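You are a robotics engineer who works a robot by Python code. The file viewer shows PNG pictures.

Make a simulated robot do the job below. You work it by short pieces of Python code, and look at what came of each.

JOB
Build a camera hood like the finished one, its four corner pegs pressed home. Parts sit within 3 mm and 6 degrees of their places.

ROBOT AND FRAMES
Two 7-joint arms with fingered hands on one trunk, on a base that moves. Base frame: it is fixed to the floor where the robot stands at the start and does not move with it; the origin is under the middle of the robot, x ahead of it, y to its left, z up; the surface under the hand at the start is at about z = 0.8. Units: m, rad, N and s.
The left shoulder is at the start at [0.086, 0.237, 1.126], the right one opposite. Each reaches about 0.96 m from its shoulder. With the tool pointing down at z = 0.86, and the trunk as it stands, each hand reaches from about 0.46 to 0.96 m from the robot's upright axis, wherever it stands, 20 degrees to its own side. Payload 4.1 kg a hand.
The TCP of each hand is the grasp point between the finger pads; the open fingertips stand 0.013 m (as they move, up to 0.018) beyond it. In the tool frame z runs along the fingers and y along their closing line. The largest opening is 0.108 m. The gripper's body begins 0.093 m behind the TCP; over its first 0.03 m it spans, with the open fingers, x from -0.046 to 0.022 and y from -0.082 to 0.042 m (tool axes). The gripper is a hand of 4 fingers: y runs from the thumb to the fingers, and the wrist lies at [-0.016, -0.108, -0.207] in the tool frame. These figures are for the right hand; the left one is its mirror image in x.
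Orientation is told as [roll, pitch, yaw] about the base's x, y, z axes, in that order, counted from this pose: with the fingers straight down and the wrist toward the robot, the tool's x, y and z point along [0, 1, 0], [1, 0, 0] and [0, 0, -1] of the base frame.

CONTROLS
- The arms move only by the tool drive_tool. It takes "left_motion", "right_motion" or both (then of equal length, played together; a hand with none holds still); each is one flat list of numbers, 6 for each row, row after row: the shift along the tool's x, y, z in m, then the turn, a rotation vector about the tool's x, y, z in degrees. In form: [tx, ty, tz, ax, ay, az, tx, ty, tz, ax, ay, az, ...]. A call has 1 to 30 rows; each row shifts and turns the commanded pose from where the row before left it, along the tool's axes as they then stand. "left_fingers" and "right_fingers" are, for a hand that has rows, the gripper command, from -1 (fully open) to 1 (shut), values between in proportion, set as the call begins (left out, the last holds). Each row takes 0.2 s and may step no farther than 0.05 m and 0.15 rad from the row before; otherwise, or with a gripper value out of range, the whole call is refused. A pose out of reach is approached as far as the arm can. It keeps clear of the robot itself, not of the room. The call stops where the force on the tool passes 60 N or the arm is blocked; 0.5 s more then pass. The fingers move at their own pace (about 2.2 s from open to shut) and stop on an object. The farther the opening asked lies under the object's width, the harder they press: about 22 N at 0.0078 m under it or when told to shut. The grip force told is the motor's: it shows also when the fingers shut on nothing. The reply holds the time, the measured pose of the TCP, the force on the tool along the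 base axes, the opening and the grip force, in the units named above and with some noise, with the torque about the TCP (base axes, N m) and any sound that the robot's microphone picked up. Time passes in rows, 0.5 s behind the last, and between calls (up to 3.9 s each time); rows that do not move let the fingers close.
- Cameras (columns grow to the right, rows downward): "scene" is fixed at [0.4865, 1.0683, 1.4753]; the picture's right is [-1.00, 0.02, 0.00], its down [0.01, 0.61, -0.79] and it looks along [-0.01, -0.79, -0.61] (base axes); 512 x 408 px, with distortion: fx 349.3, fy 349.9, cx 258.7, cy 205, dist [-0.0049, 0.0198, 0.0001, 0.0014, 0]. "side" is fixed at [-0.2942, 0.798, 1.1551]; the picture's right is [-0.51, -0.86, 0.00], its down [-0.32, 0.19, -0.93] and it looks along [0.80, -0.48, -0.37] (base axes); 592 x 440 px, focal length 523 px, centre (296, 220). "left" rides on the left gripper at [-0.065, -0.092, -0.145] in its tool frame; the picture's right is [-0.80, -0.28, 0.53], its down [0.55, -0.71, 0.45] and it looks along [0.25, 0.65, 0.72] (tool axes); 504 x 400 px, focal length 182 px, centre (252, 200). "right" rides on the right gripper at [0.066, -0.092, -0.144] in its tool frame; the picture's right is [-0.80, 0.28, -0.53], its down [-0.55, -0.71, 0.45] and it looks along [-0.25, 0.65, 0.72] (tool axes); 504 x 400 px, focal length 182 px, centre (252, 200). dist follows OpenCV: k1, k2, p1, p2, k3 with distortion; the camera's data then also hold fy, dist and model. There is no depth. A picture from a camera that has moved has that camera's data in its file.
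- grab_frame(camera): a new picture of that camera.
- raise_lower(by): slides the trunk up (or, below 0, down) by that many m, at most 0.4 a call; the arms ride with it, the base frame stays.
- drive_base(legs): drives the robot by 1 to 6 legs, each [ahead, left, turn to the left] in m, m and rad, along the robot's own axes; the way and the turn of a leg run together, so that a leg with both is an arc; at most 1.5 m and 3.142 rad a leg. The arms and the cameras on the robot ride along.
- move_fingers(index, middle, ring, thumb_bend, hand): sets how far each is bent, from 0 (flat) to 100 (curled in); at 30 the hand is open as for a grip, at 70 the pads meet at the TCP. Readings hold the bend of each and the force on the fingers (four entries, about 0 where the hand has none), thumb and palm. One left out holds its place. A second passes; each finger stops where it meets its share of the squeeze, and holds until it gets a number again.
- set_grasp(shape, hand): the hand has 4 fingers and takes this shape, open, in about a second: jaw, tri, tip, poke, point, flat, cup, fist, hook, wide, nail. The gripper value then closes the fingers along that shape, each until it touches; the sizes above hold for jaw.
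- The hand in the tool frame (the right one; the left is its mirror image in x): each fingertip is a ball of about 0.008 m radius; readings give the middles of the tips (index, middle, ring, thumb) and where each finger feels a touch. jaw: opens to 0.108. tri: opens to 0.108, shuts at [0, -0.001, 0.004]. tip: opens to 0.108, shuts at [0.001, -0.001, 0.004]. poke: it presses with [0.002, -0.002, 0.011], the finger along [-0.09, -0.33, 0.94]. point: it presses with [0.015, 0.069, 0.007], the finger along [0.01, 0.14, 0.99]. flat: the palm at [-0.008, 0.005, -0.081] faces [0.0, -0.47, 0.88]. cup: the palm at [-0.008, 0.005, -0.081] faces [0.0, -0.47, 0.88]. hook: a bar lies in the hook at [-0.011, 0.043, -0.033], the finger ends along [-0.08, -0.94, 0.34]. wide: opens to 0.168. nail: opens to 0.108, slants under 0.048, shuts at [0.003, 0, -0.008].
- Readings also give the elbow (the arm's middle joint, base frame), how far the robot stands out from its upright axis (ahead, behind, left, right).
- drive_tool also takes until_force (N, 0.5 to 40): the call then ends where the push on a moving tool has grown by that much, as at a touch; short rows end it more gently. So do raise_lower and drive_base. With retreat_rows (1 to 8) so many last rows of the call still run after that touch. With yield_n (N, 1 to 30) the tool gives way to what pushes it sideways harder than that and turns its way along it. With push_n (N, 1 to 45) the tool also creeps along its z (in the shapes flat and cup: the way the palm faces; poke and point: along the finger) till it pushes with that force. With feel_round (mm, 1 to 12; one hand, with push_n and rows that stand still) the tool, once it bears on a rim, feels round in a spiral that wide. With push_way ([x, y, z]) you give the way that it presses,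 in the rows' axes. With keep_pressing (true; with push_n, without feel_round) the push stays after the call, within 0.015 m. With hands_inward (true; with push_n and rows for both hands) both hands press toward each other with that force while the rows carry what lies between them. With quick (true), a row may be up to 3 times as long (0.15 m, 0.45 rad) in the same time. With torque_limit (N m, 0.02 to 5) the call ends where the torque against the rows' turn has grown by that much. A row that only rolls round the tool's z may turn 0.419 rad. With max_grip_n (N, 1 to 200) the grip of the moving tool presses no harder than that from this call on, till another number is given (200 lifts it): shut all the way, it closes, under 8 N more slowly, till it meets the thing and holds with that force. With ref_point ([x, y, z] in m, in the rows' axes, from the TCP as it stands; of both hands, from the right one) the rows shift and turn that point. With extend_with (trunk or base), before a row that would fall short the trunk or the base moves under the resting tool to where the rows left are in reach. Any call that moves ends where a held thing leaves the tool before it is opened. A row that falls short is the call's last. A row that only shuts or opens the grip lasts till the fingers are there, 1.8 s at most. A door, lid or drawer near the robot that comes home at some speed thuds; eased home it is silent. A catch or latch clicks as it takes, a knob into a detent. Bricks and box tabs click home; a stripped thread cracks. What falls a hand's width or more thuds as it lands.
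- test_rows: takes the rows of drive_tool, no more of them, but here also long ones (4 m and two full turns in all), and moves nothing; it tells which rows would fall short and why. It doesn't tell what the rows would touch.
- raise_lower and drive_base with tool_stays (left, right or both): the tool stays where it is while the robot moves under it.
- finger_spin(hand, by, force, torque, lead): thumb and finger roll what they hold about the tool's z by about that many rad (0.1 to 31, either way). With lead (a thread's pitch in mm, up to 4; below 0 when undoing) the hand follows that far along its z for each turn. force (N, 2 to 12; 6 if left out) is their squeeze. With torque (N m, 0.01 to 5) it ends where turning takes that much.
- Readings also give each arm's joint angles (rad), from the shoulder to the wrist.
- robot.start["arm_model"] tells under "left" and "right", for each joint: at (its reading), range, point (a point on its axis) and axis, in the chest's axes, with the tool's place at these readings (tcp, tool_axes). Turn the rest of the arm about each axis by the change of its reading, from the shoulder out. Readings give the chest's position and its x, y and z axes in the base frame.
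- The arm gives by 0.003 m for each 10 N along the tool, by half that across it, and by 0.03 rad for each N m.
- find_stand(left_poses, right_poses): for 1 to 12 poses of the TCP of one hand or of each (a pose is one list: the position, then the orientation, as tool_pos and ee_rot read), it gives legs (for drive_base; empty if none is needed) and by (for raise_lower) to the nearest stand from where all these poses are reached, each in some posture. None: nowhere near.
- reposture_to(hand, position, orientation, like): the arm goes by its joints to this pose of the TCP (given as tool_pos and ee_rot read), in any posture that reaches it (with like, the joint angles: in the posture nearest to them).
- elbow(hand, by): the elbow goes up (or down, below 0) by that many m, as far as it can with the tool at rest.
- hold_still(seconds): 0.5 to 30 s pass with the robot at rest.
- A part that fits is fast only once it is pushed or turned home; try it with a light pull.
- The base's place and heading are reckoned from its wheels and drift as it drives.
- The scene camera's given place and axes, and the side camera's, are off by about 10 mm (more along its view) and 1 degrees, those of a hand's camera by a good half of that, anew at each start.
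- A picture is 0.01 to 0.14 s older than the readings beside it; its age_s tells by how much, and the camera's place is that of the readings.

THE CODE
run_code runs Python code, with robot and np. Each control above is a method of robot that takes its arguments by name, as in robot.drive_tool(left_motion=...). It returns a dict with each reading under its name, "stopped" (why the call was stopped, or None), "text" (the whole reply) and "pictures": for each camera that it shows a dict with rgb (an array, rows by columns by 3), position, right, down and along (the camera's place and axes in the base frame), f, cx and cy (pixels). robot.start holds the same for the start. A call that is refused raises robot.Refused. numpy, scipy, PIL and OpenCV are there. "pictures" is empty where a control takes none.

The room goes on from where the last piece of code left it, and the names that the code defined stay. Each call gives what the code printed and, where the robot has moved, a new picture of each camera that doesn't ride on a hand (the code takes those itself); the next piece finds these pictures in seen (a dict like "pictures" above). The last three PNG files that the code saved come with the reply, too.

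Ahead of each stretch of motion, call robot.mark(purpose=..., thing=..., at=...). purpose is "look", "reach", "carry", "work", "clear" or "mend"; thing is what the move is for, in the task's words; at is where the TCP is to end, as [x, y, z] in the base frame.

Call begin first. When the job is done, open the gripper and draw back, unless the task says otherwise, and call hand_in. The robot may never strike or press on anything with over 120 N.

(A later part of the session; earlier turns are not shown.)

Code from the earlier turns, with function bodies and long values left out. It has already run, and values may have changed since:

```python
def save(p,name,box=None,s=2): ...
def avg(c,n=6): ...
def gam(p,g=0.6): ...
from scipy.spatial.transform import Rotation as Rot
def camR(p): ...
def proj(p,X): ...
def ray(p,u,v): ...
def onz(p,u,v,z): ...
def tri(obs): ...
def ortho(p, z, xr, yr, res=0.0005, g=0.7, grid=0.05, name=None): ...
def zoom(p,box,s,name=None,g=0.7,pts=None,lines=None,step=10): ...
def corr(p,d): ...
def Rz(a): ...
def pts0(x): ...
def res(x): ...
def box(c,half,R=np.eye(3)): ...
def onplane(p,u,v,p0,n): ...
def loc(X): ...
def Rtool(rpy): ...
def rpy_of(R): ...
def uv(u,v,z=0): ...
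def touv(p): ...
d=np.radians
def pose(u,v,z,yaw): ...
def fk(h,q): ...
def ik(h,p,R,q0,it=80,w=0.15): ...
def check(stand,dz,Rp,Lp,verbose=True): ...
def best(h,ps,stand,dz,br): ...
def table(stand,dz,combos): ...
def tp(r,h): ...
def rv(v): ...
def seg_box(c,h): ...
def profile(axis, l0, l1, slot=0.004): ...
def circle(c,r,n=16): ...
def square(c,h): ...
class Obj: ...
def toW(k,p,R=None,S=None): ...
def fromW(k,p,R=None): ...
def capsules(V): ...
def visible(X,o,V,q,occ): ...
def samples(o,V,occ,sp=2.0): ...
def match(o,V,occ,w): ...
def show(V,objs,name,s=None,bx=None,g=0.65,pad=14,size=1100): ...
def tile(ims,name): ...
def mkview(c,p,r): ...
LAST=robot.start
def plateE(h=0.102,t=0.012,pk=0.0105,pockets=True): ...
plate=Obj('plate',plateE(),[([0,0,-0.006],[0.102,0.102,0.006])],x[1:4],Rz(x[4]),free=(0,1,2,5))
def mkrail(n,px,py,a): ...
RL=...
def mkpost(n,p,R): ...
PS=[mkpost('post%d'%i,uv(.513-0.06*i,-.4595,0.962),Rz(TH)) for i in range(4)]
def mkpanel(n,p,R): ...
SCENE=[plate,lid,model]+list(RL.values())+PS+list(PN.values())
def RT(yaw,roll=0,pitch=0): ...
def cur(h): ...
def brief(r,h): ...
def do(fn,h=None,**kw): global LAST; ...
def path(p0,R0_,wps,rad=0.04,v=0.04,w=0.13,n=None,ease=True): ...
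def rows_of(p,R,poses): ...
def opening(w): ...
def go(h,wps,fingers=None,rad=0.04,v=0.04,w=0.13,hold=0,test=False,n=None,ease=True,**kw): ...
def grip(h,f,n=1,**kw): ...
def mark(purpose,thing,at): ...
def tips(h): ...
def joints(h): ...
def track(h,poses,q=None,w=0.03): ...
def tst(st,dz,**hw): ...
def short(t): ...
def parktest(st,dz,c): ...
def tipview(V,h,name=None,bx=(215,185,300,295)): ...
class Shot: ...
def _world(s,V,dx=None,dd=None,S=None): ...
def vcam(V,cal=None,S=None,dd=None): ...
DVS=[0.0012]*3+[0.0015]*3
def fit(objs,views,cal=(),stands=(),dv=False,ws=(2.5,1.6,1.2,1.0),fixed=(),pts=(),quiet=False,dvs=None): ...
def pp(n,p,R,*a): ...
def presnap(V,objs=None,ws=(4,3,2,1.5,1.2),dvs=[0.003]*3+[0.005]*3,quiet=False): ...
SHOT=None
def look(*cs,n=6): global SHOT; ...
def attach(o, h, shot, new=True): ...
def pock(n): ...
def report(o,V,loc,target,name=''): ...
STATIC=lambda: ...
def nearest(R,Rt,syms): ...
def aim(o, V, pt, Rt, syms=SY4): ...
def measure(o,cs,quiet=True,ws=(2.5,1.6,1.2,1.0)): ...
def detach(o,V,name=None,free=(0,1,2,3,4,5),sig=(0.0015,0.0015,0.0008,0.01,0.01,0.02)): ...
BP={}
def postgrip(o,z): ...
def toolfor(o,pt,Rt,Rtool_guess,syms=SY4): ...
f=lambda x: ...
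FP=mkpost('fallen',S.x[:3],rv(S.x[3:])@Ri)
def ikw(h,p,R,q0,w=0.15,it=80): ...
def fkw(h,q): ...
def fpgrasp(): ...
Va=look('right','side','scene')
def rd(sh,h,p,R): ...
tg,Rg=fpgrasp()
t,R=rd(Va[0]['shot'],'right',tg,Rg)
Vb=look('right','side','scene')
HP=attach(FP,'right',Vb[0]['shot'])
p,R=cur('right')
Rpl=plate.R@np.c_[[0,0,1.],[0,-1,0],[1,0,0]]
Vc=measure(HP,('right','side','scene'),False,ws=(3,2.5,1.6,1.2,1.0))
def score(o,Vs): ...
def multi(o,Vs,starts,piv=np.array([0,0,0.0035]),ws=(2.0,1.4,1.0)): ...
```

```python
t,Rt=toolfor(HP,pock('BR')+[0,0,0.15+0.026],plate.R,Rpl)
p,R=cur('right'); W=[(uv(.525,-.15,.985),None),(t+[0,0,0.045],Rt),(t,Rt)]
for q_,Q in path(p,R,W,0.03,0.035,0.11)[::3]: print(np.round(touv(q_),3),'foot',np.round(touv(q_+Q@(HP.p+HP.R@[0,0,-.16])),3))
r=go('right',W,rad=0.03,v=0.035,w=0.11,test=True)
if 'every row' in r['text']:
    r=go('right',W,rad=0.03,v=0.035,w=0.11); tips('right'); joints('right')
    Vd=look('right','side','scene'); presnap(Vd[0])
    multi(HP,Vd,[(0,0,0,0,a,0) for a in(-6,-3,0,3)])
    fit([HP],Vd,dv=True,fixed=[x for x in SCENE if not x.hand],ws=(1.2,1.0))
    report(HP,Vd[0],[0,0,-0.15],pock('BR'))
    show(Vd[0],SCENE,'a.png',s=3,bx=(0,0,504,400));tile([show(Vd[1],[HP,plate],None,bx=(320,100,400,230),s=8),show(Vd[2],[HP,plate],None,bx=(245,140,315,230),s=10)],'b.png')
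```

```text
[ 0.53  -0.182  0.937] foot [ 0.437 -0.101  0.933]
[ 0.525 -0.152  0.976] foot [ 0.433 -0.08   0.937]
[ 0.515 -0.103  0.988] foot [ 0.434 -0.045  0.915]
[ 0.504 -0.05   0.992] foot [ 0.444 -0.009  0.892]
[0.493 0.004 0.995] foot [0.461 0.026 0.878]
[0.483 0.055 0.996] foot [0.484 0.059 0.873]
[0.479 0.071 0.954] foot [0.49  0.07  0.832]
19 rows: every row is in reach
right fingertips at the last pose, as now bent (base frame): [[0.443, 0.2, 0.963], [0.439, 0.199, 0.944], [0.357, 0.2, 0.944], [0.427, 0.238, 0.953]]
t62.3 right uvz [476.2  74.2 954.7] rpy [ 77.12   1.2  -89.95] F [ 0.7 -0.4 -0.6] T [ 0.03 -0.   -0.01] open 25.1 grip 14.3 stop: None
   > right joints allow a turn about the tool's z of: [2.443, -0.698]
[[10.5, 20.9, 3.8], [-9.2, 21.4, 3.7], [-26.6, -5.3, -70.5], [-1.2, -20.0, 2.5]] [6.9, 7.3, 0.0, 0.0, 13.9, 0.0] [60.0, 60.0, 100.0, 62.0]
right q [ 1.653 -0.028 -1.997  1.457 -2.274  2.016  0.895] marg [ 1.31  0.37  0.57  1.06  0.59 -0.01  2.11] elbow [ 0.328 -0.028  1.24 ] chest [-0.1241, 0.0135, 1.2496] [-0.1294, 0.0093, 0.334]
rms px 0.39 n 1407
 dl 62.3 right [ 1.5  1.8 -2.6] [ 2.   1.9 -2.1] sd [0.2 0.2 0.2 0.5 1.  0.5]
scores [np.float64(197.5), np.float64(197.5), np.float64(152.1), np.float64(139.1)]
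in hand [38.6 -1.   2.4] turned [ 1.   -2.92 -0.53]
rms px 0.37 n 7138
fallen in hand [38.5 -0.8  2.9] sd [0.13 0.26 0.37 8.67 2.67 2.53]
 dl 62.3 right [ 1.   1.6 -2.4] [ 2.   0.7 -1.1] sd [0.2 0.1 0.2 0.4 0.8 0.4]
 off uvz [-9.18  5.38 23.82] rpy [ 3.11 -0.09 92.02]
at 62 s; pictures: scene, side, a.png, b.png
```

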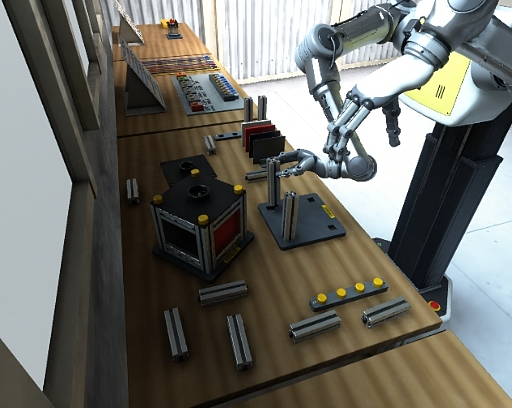

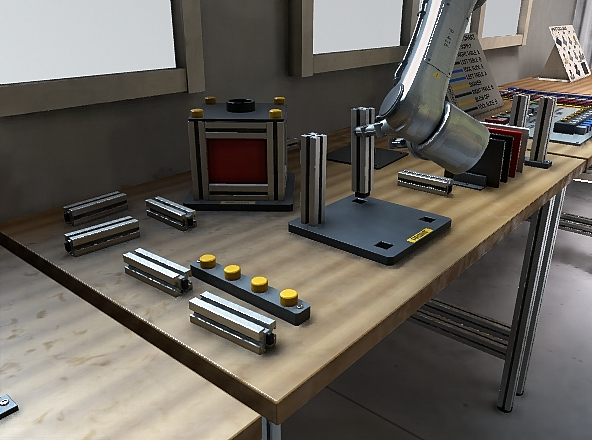

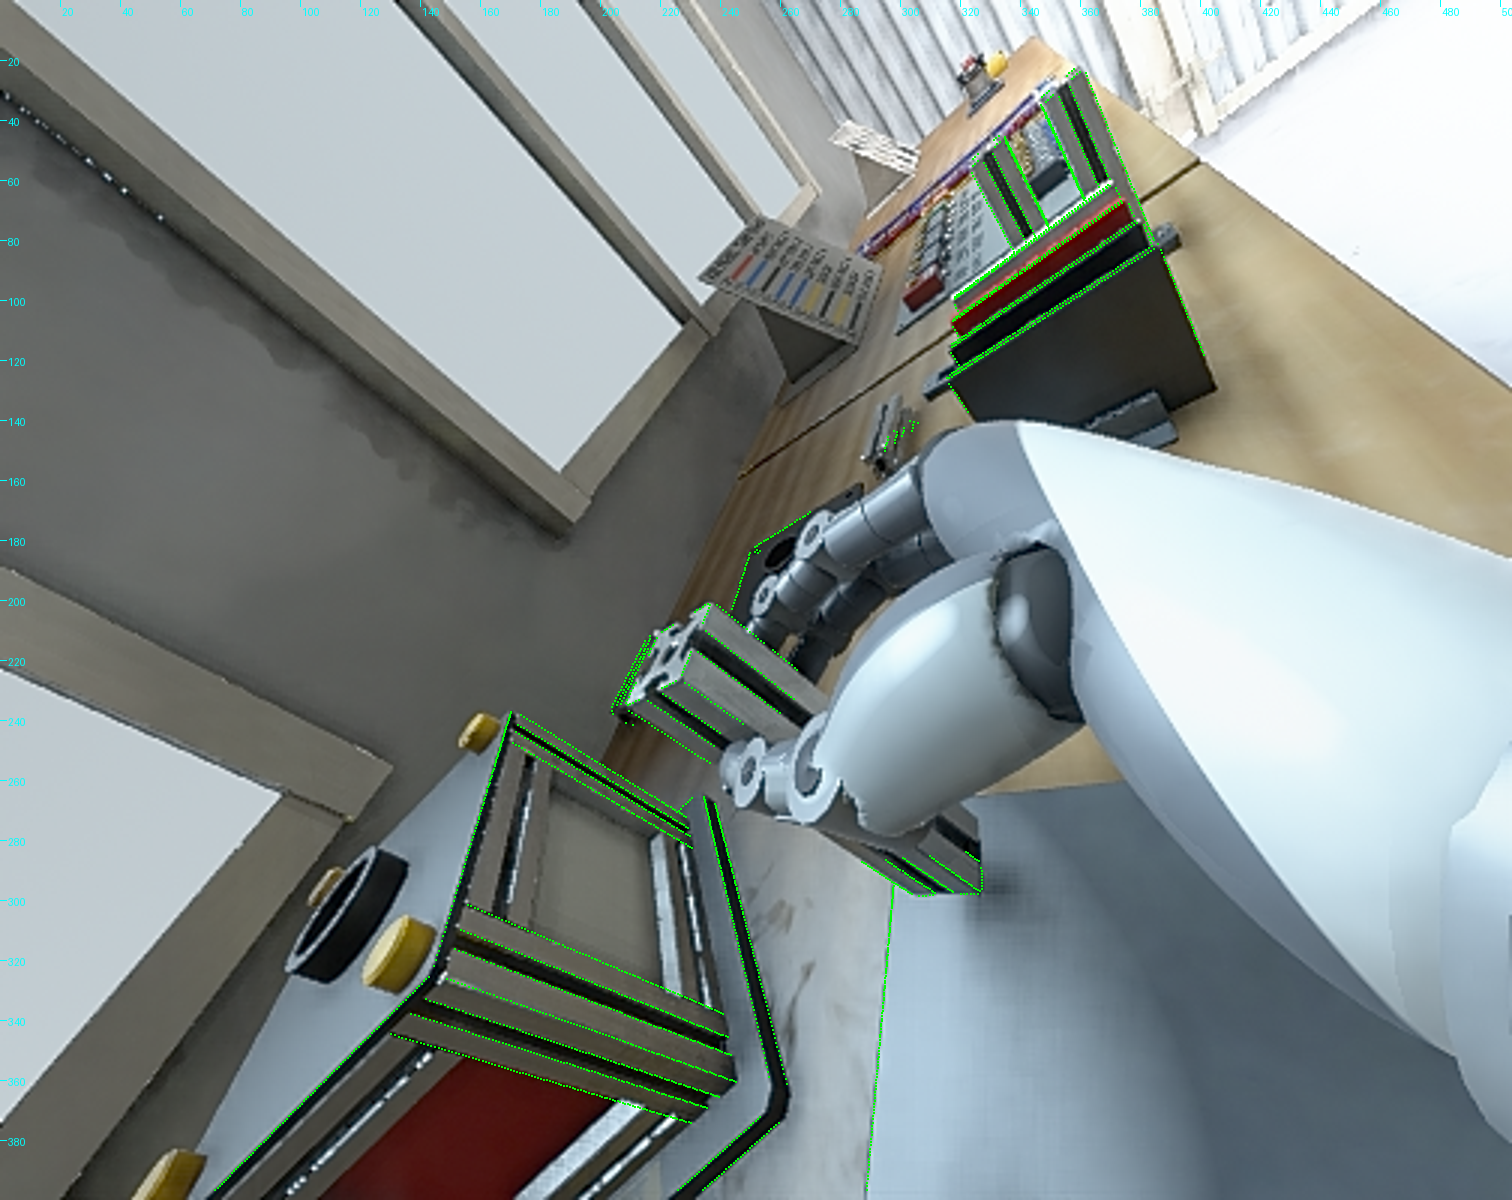

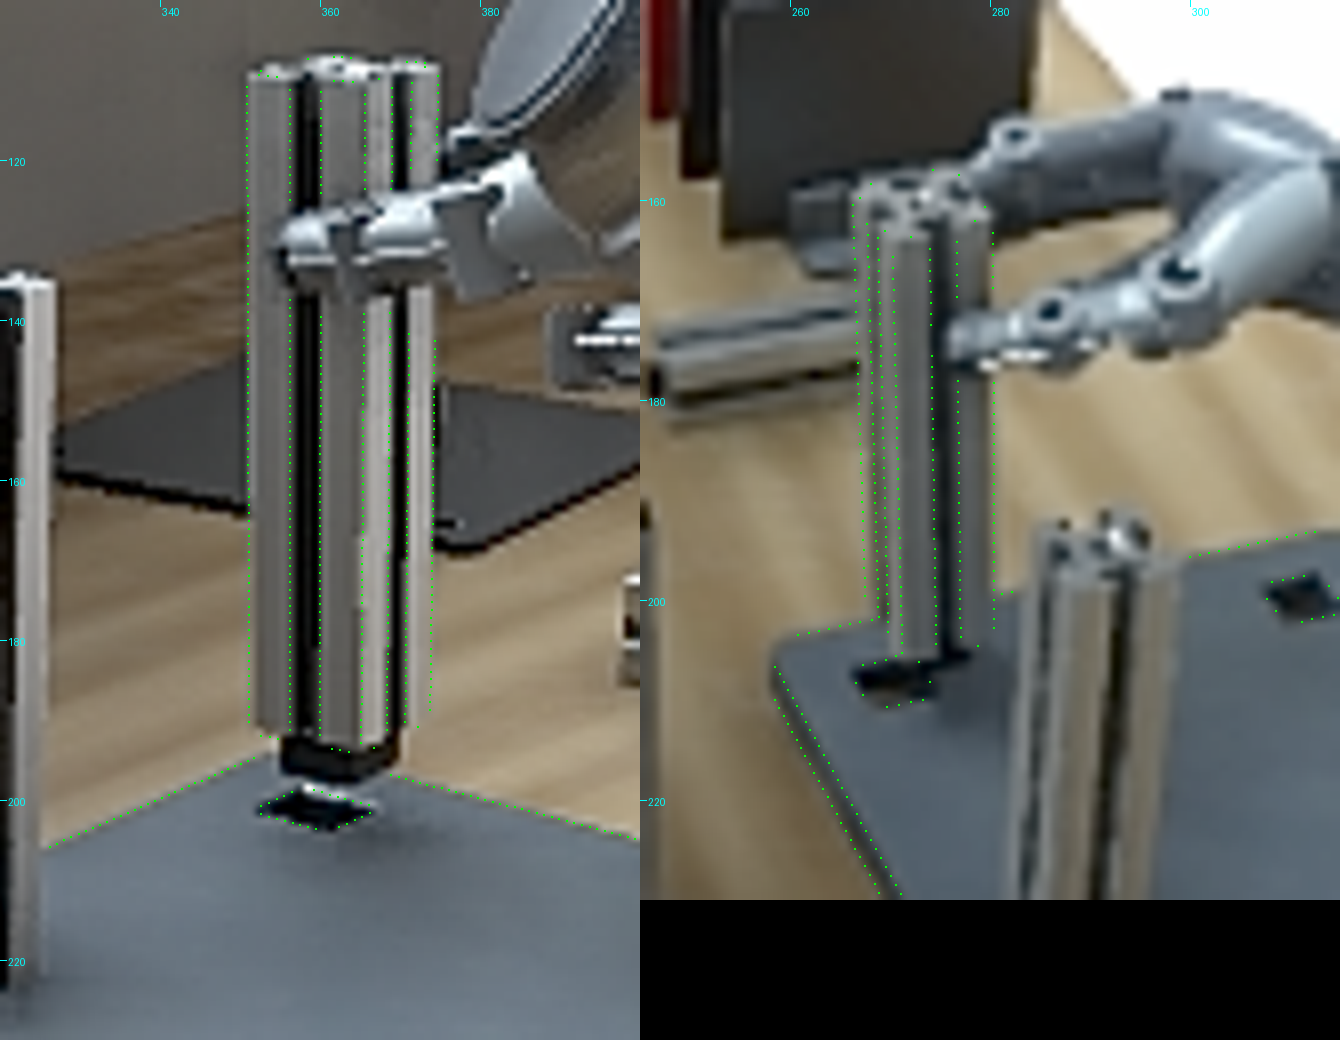

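```python
w=aim(HP,Vd[0],pock('BR')+[0,0,0.15+0.016],plate.R)
r=go('right',[w],v=0.006,w=0.02,test=True)
if 'every row' in r['text']:
    r=go('right',[w],v=0.006,w=0.02); joints('right')
    Vd=measure(HP,('right','side','scene'),False)
    report(HP,Vd[0],[0,0,-0.15],pock('BR'))
    tile([show(Vd[1],[HP,plate],None,bx=(320,100,400,230),s=8),show(Vd[2],[HP,plate],None,bx=(245,140,315,230),s=10)],'b.png')
show(Vd[2],[RL['R7']],'a.png',bx=(180,115,260,190),s=10)
```

```text
6 rows: every row is in reach
right fingertips at the last pose, as now bent (base frame): [[0.446, 0.196, 0.955], [0.443, 0.195, 0.936], [0.362, 0.199, 0.931], [0.432, 0.235, 0.945]]
t64.0 right uvz [481.8  68.1 945.2] rpy [ 80.04   1.26 -91.73] F [-0.  -0.4 -1.1] T [0.03 0.01 0.01] open 25.1 grip 15.0 stop: None
   > right joints allow a turn about the tool's z of: [2.269, -0.524]
right q [ 1.637 -0.058 -2.039  1.4   -2.267  2.019  0.937] marg [ 1.33  0.34  0.53  1.11  0.6  -0.01  2.06] elbow [ 0.324 -0.024  1.234] chest [-0.1232, 0.0121, 1.2469] [-0.1294, 0.0093, 0.334]
rms px 0.37 n 7097
fallen in hand [38.5 -1.   2.6] sd [0.13 0.25 0.36 8.81 2.73 2.6 ]
 dl 64.0 right [ 0.3  2.4 -1.3] [ 2.  -0.4  1.2] sd [0.2 0.1 0.1 0.4 0.8 0.4]
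 off uvz [ 1.29  0.01 15.89] rpy [ 0.17  0.01 90.33]
at 64 s; pictures: scene, side, b.png, a.png
```

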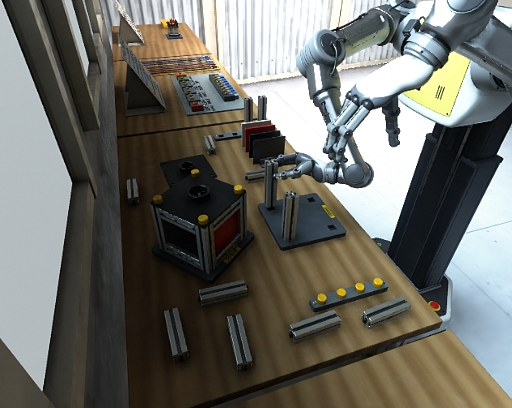

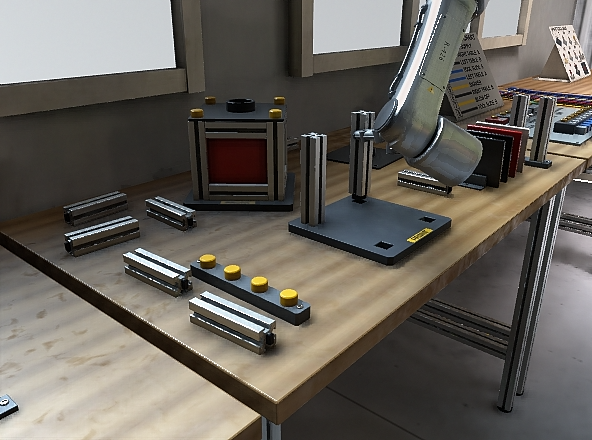

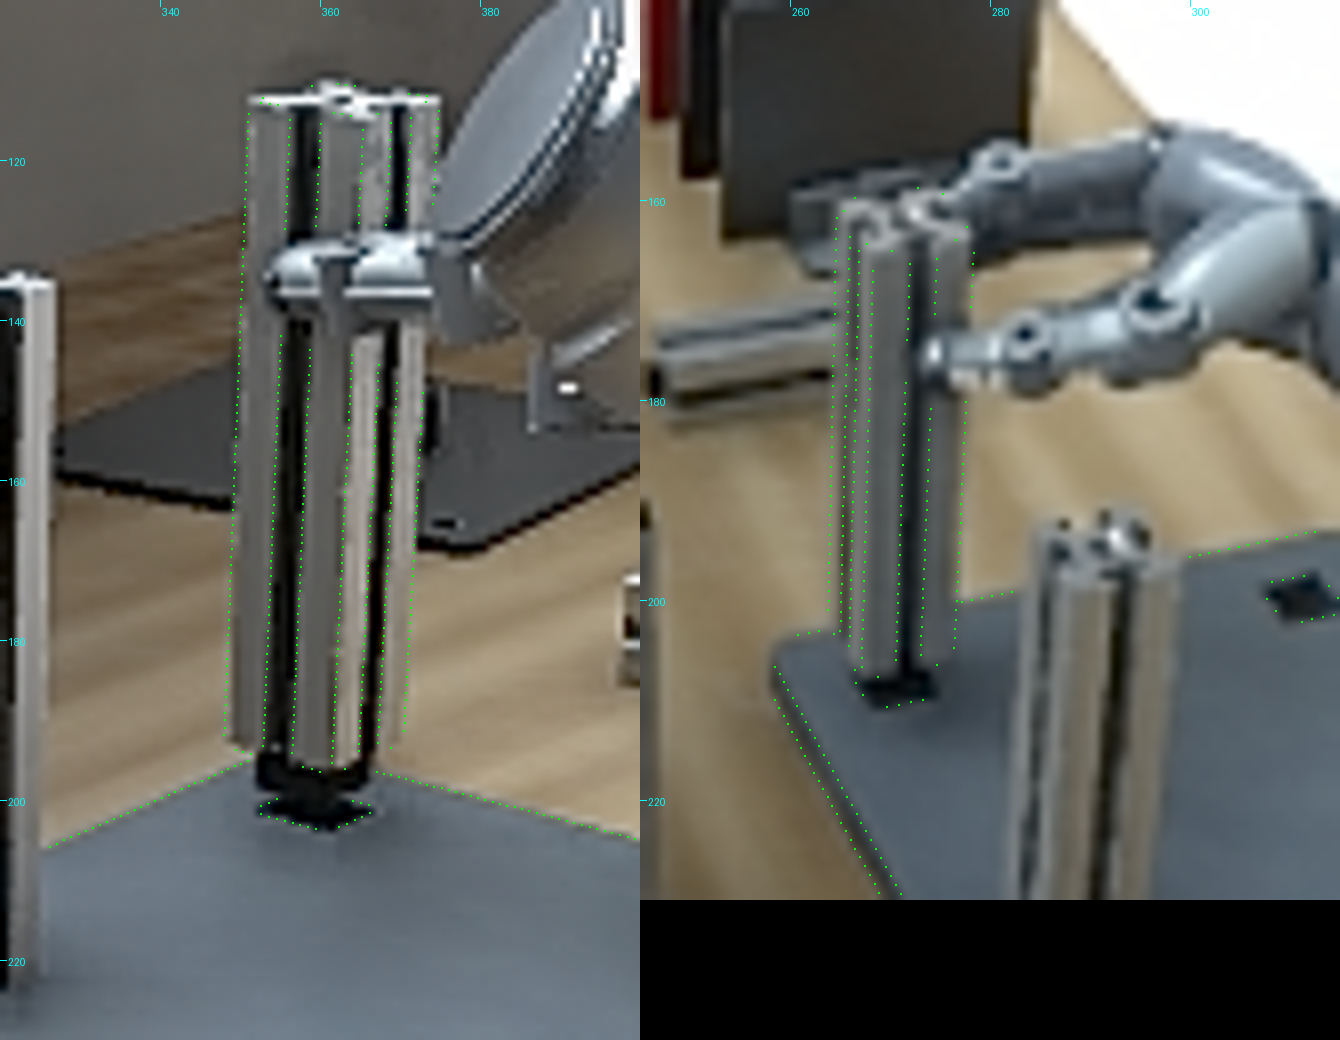

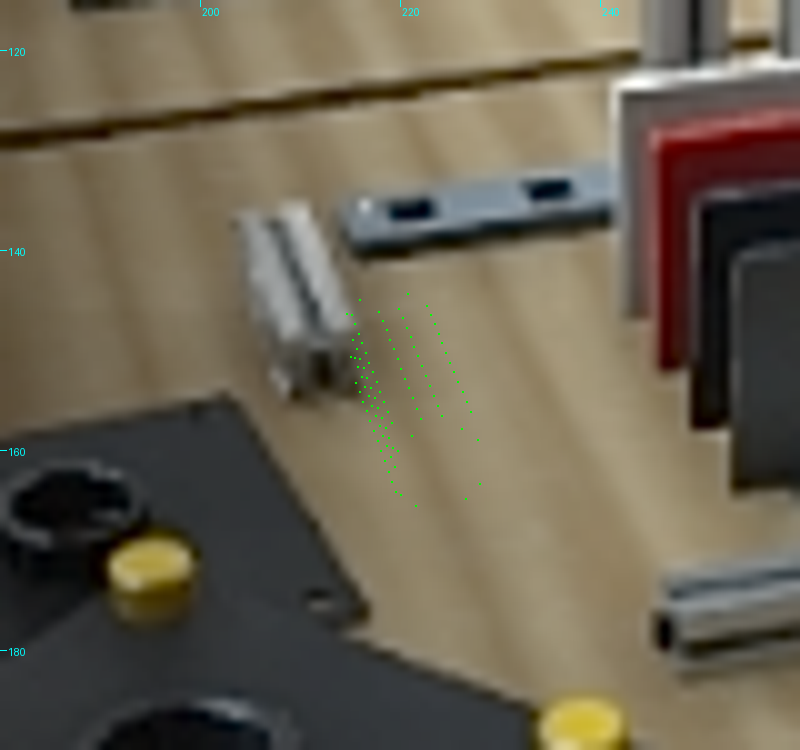

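```python
w1=aim(HP,Vd[0],pock('BR')+[0,0,0.15+0.012],plate.R); w2=(w1[0]-[0,0,0.0145],w1[1])
r=go('right',[w1,w2],v=0.0035,rad=0.001,until_force=4)
Ve=measure(HP,('right','side','scene'))
report(HP,Ve[0],[0,0,-0.15],pock('BR'))
p,R=HP.world(Ve[0])
if abs((p+R@[0,0,-0.15]-pock('BR'))[2])<0.002:
    mark('clear','corner post',cur('right')[0]+uv(-0.04,0,0.06))
    r=grip('right',opening(0.05)); tips('right'); print(LAST.get('right_touch'))
    Vf=look('right','side','scene'); SHOT.dl['right']=Ve[0]['shot'].dl['right'].copy()
    show(Vf[0],[HP],'a.png',pad=30); show(Vf[1],[HP],'b.png',pad=30)
```

```text
t66.3 right uvz [480.4  68.5 929. ] rpy [ 80.5    1.2  -91.67] F [ 0.6 -0.2  0.8] T [-0.03  0.01  0.01] open 25.5 grip 15.0 stop: stopped in row 8 (right hand): the force on the tool changed by as much as was asked; the commanded pose now lies on the row's line, as far along as the tool got
   > right joints allow a turn about the tool's z of: [2.269, -0.524]
   > stopped in row 8 (right hand): the force on the tool changed by as much as was asked; the commanded pose now lies on the row's line, as far along as the tool got
 off uvz [ 0.66 -0.9  -0.5 ] rpy [-0.42  0.23 89.55]
t67.7 right uvz [480.4  68.4 928.9] rpy [ 80.39   1.2  -91.67] F [-1.   1.2 -0.3] T [ 0.01  0.02 -0.01] open 48.9 grip 0.1 stop: None
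   > right joints allow a turn about the tool's z of: [2.269, -0.524]
[[10.0, 32.6, 4.0], [-9.3, 33.0, 3.9], [-26.7, -7.9, -61.6], [-2.5, -32.9, 3.4]] [0.1, 0.1, 0.0, 0.1, 0.1, 0.0] [51.0, 51.0, 96.0, 52.0]
None
at 68 s; pictures: scene, side, a.png, b.png
```

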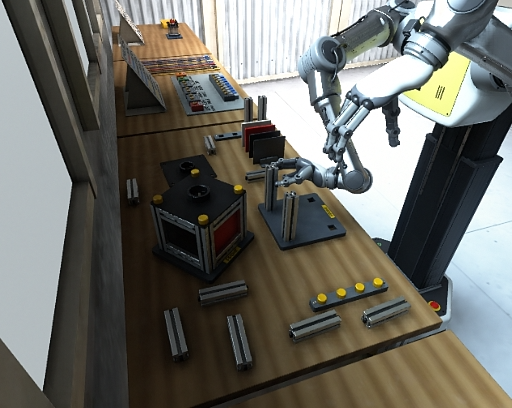

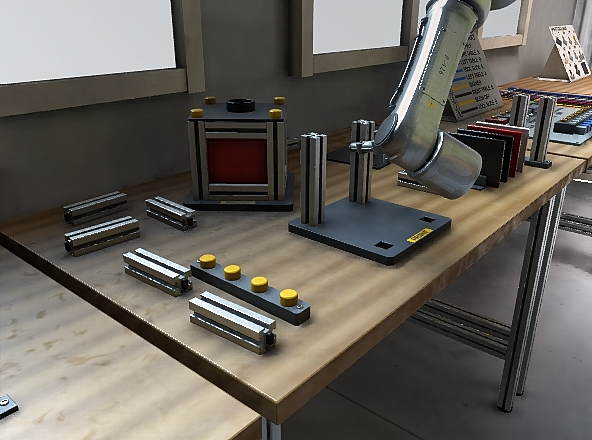

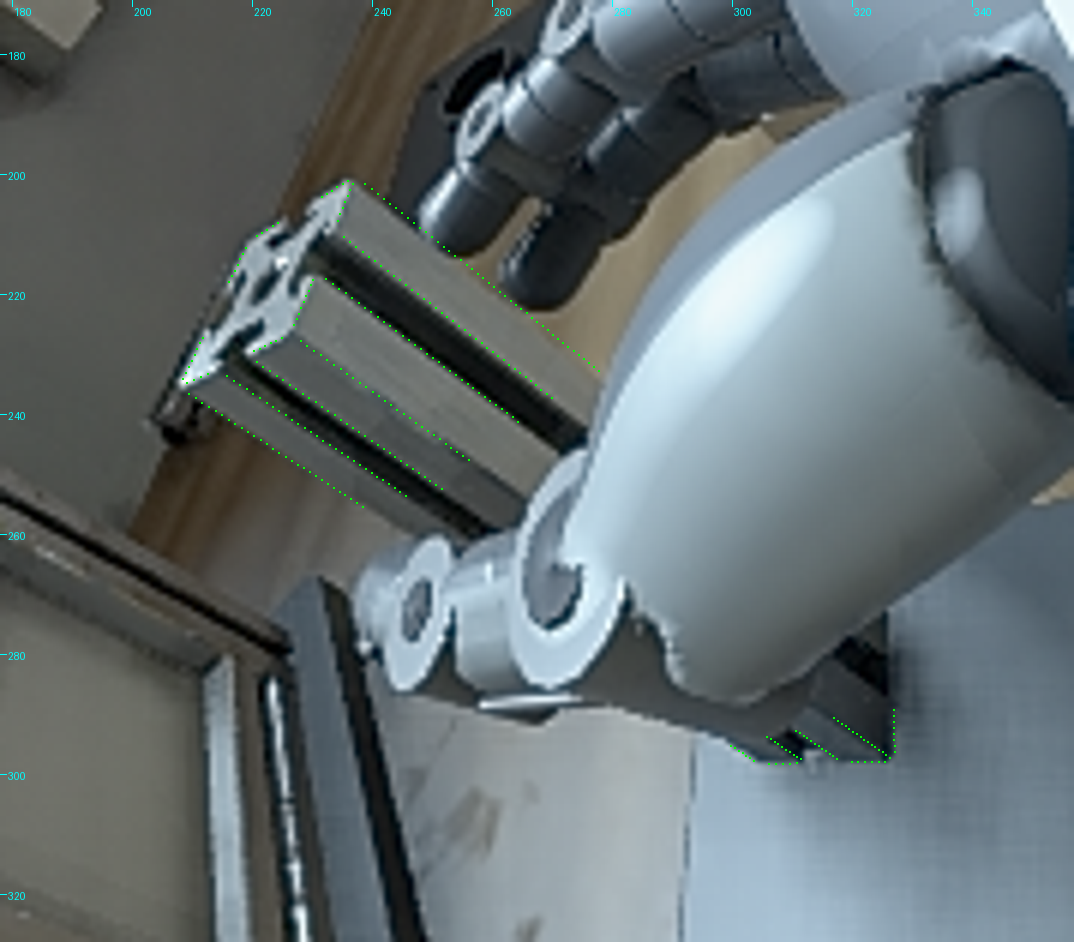

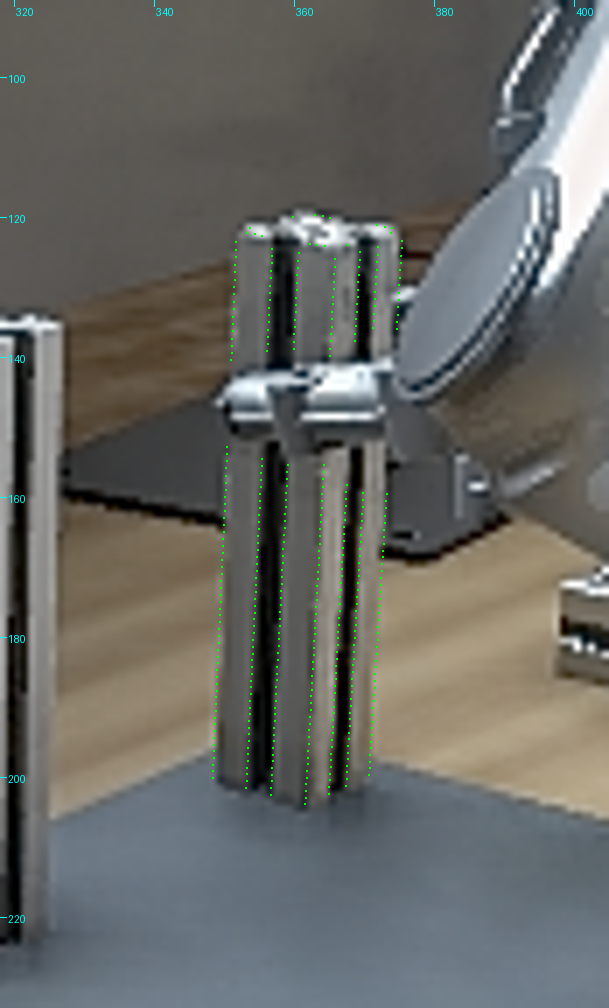

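```python
def setpost(HP,V,n):
    o=BP[n]=detach(HP,V,n); o.p=pock(n)+[0,0,0.15]; o.R=plate.R.copy(); o.prior=(o.p.copy(),plate.R.copy()); o.B=o.B[:1]; return o
setpost(HP,Ve[0],'BR')
def postgrip(o,z): 
    t=o.p.copy(); t[2]=z; return t+RT(-89.6)@[0.0,0.0048,0]
SCENE.remove(RL['R7'])
o=PS[2]; mark('reach','corner post',postgrip(o,0.947))
p,R=cur('right')
W=[(p+uv(-0.012,0,0.10),R),(postgrip(o,1.05),RT(-89.6)),(postgrip(o,0.98),None)]
r=go('right',W,rad=0.05,v=0.045,test=True)
if 'every row' in r['text']:
    r=go('right',W,rad=0.05,v=0.045,fingers=opening(0.048)); joints('right')
    Va=look('right','side','scene'); presnap(Va[0])
    fit([o,BP['BL'],BP['BR']],Va,dv=True,fixed=[x for x in SCENE if x not in(o,BP['BL'],BP['BR'])])
    show(Va[0],SCENE,'a.png',s=3,bx=(0,0,504,400))
```

```text
18 rows: every row is in reach
right fingertips at the last pose, as now bent (base frame): [[0.538, -0.347, 0.976], [0.52, -0.353, 0.976], [0.49, -0.32, 1.041], [0.505, -0.289, 0.977]]
t72.3 right uvz [ 392.  -464.2  977.7] rpy [  0.4    0.29 -90.01] F [-0.3  0.7  0.7] T [-0.03  0.01  0.03] open 48.6 grip 0.1 stop: None
   > right joints allow a turn about the tool's z of: [4.363, -1.396]
right q [ 1.758  1.485 -2.149  1.819 -1.883  1.375 -0.85 ] marg [1.21 1.08 0.42 0.69 0.98 0.63 2.15] elbow [ 0.147 -0.509  1.387] chest [-0.1239, 0.0093, 1.2468] [-0.1294, 0.0093, 0.334]
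rms px 0.51 n 516
 dl 72.3 right [ 0.3 -0.6  0.1] [1.  1.  2.9] sd [0.2 0.2 0.3 1.6 1.6 1. ]
rms px 0.36 n 6538
post2   uvz [ 395.4 -459.9  960.9] rpy [0.   0.   0.49] sd [0.15 0.23 0.43 8.96]
BL      uvz [488.7 210.7 965. ] rpy [ 0.02 -0.02  1.02] sd [ 0.37  0.35  0.28  4.05  4.2  12.07]
BR      uvz [489.9  69.8 965.2] rpy [-0.12  0.08  0.65] sd [ 0.39  0.42  0.31  4.79  4.6  12.71]
 dl 72.3 right [ 0.  -0.5  0.3] [0.2 0.4 1.3] sd [0.2 0.2 0.4 1.1 1.2 0.9]
at 72 s; pictures: scene, side, a.png
```

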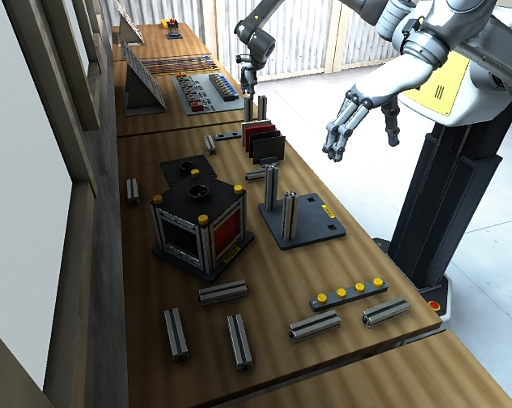

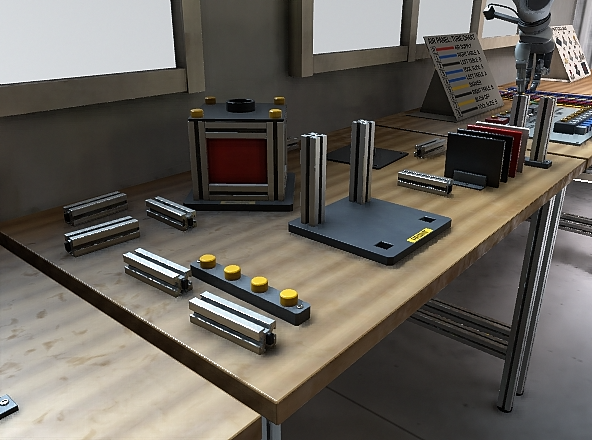

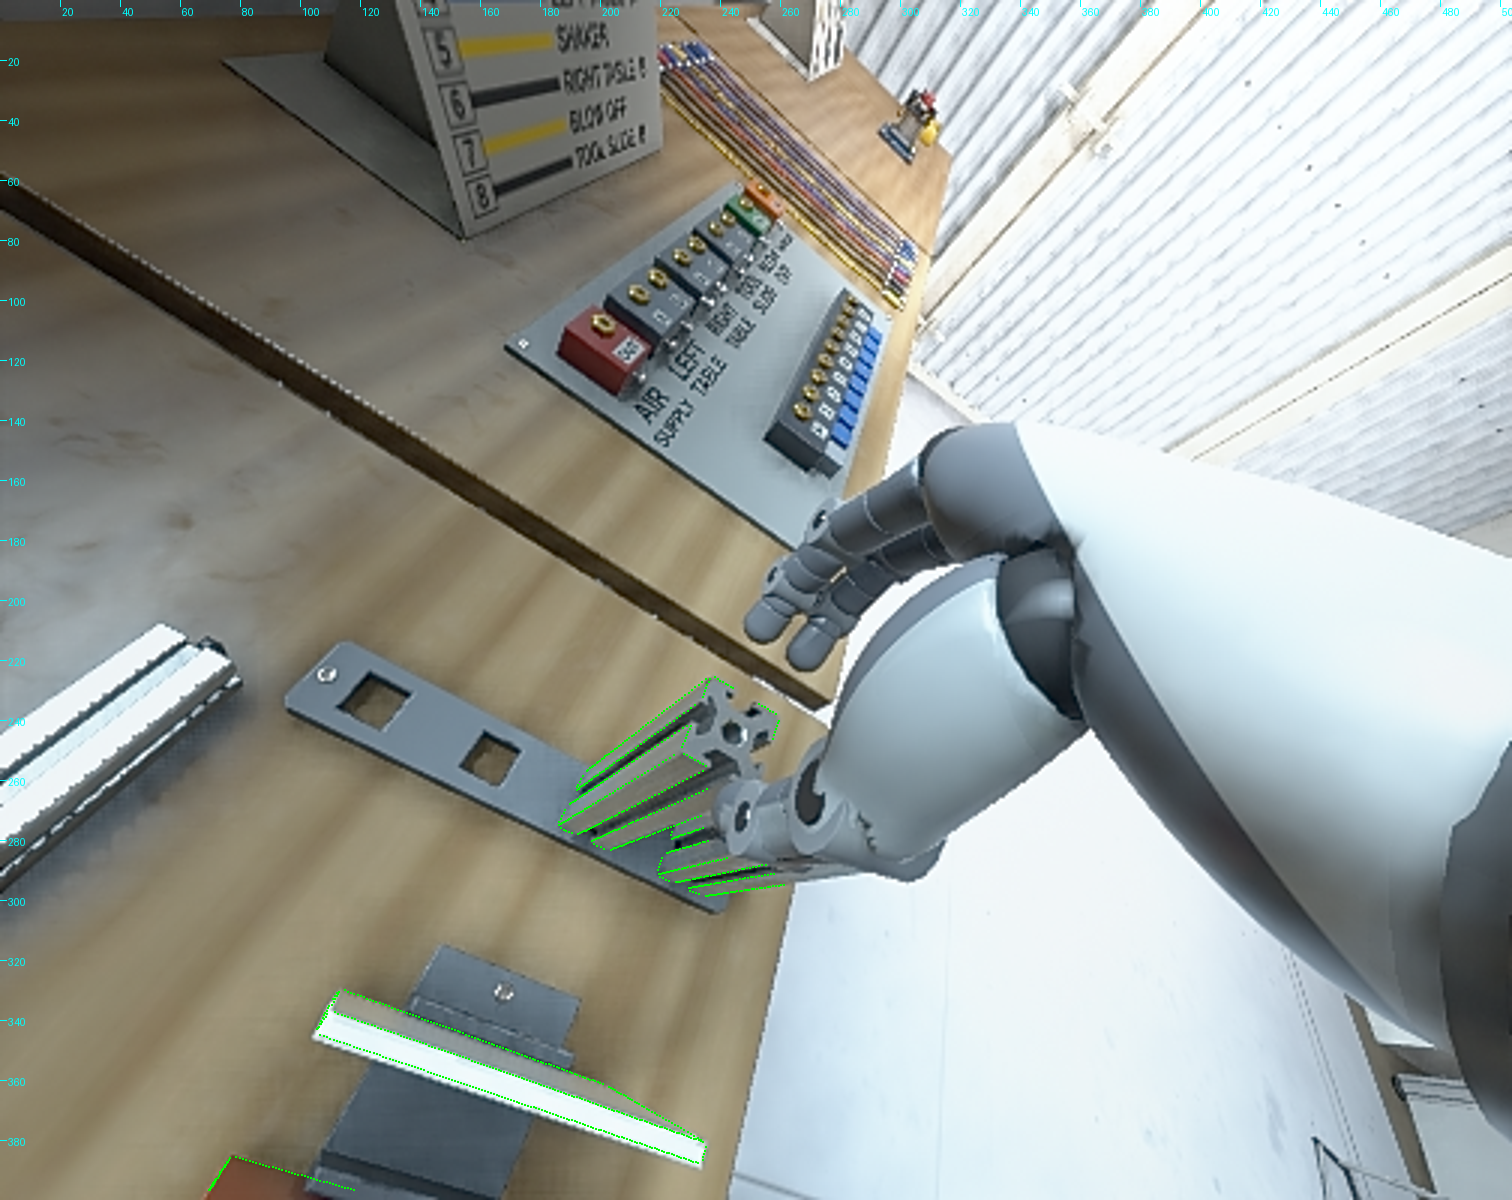

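```python
def pickpost(o,V):
    t,R=rd(V['shot'],'right',postgrip(o,0.947),RT(-89.6))
    go('right',[(t+[0,0,0.016],R),(t,None)],v=0.013,rad=0.006)
    grip('right',1.0,max_grip_n=6,n=2); tips('right'); print(LAST.get('right_touch'))
    Vb=look('right'); SHOT.dl['right']=V['shot'].dl['right'].copy(); presnap(Vb[0],[x for x in SCENE if x is not o],quiet=True,dvs=DVS)
    HP=attach(o,'right',SHOT); Vb[0]['objs']=list(SCENE); fit([HP],Vb,ws=(2.5,1.6,1.2)); return HP
def carrypost(HP,n):
    t,Rt=toolfor(HP,pock(n)+[0,0,0.15+0.019],plate.R,RT(0)); p,R=cur('right')
    mark('carry','corner post',t-[0,0,0.019])
    go('right',[(p+[0,0,0.025],R)],v=0.011)
    p,R=cur('right'); assert LAST['right_finger_force']>3
    W=[(np.r_[p[:2],1.085],R),(np.r_[t[:2],1.075],Rt),(t,None)]
    assert 'every row' in go('right',W,rad=0.045,v=0.042,test=True)['text']
    go('right',W,rad=0.045,v=0.042); tips('right'); joints('right')
    Vd=look('right','side','scene'); presnap(Vd[0],quiet=True)
    multi(HP,Vd,[(0,0,0,a,b,0) for a,b in((0,0),(1.5,0),(-1.5,0))])
    fit([HP],Vd,dv=True,fixed=[x for x in SCENE if not x.hand],ws=(1.2,1.0))
    report(HP,Vd[0],[0,0,-0.15],pock(n))
    tile([show(V,[HP],None,size=750,pad=20) for V in Vd],'a.png'); return Vd
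HP=pickpost(PS[2],Va[0]); Vd=carrypost(HP,'FL')
```

```text
t73.7 right uvz [ 398.6 -463.7  948. ] rpy [ -0.23  -0.17 -89.61] F [-0.6 -0.1 -0.5] T [-0.04  0.03 -0.02] open 48.6 grip 0.1 stop: None
   > right joints allow a turn about the tool's z of: [4.363, -1.396]
t75.4 right uvz [ 398.8 -463.9  947.8] rpy [ -0.23  -0.17 -89.61] F [-0.4 -0.1  0.5] T [ 0.03 -0.02 -0.05] open 25.1 grip 4.0 stop: None
   > right joints allow a turn about the tool's z of: [4.363, -1.396]
[[9.2, 19.4, 4.4], [-9.9, 16.8, 3.9], [-27.4, -7.9, -62.7], [-1.7, -19.0, 2.4]] [1.1, 2.4, 0.0, 0.0, 9.7, 0.1] [62.0, 63.0, 97.0, 60.0]
[[0.0093, 0.0114, 0.0041], [-0.0092, 0.0109, 0.004], None, [-0.002, -0.0175, 0.0008]]
rms px 0.42 n 211
post2 in hand [ -1.7  -2.7 -12.2] sd [ 0.48  0.68  0.89  4.12  3.42 10.38]
t76.9 right uvz [ 397.9 -464.2  973.3] rpy [ -0.23  -0.17 -89.61] F [-0.1  0.  -0.5] T [-0.01 -0.03 -0.03] open 22.5 grip 5.5 stop: None
   > right joints allow a turn about the tool's z of: [4.363, -1.396]
23 rows: every row is in reach
right fingertips at the last pose, as now bent (base frame): [[0.277, 0.322, 0.968], [0.282, 0.304, 0.969], [0.267, 0.281, 1.042], [0.245, 0.301, 0.969]]
t82.7 right uvz [349.2 210.1 973.8] rpy [-0.46 -0.57  1.38] F [-0.   0.5 -0.5] T [ 0.01 -0.    0.02] open 22.6 grip 6.2 stop: None
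   > right joints allow a turn about the tool's z of: [5.236, -1.222]
[[8.9, 16.8, 3.6], [-10.3, 15.6, 4.2], [-26.4, -5.4, -70.2], [-0.8, -18.8, 2.4]] [1.8, 2.5, 0.0, 0.0, 13.1, 0.0] [63.0, 64.0, 100.0, 61.0]
right q [ 1.95   0.173 -1.731  1.745 -1.97   1.285 -1.044] marg [1.02 0.57 0.83 0.77 0.89 0.72 1.96] elbow [ 0.324 -0.063  1.382] chest [-0.1232, 0.0126, 1.2478] [-0.1294, 0.0093, 0.334]
scores [np.float64(220.4), np.float64(221.7), np.float64(135.4)]
in hand [ -0.2  -4.4 -13. ] turned [ 1.07 -0.89  1.99]
rms px 0.37 n 8440
post2 in hand [ -0.2  -4.6 -13. ] sd [0.19 0.24 0.25 2.12 1.99 7.49]
 dl 82.7 right [-0.4  0.4 -0.5] [ 0.4 -3.1 -1.3] sd [0.1 0.1 0.1 0.3 0.5 0.3]
 off uvz [-7.36 -1.87 20.74] rpy [ 0.9   1.03 88.31]
at 83 s; pictures: scene, side, a.png
```

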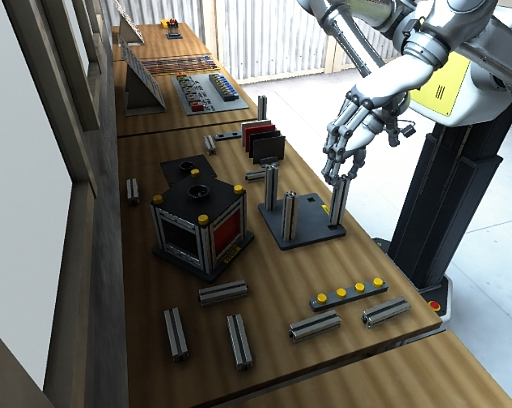

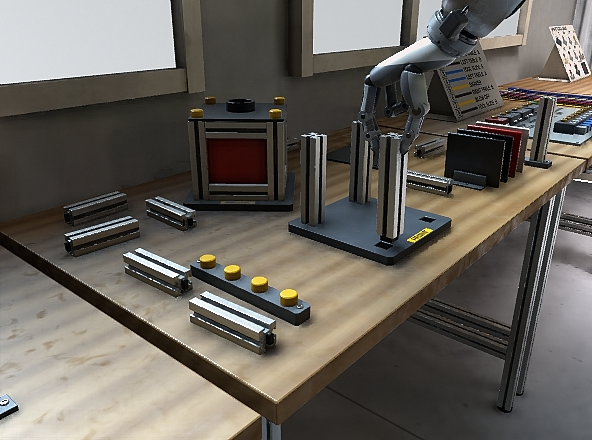

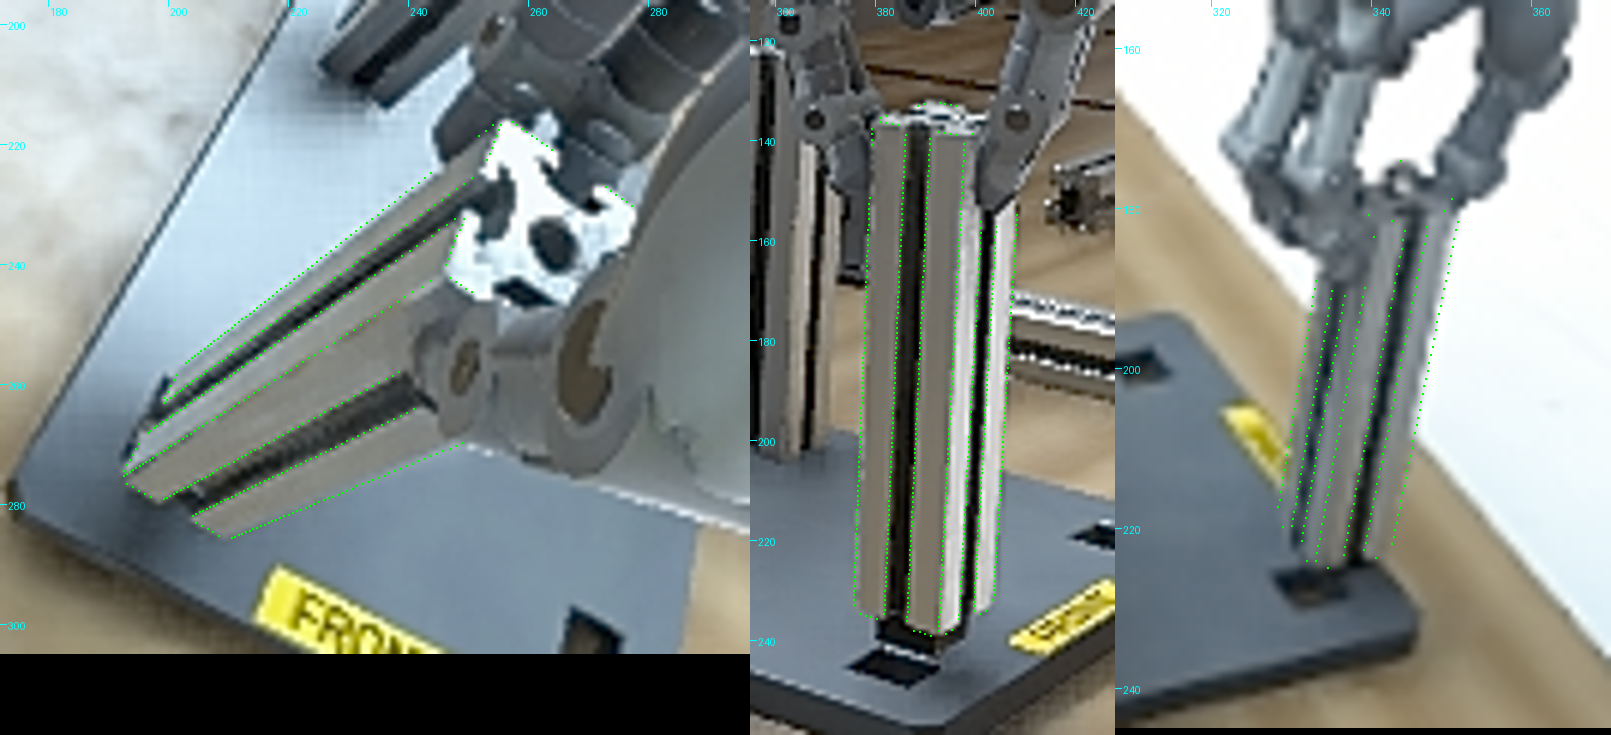

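```python
r=do('hold_still','right',seconds=0.6)
Vd=measure(HP,('right','side','scene'),False)
report(HP,Vd[0],[0,0,-0.15],pock('FL'))
```

```text
t83.3 right uvz [349.5 210.  973.6] rpy [-0.46 -0.57  1.38] F [ 0.  -0.5 -1.5] T [ 0.02 -0.04 -0.01] open 22.6 grip 5.9 stop: None
rms px 0.37 n 8428
post2 in hand [ -0.1  -4.7 -13.2] sd [0.18 0.24 0.25 2.08 2.03 7.63]
 dl 83.3 right [-0.   0.2 -0.7] [ 0.3 -2.8 -1.4] sd [0.1 0.1 0.1 0.3 0.5 0.3]
 off uvz [-6.78 -2.04 20.53] rpy [ 0.87  1.01 88.4 ]
at 83 s; pictures: scene, side
```

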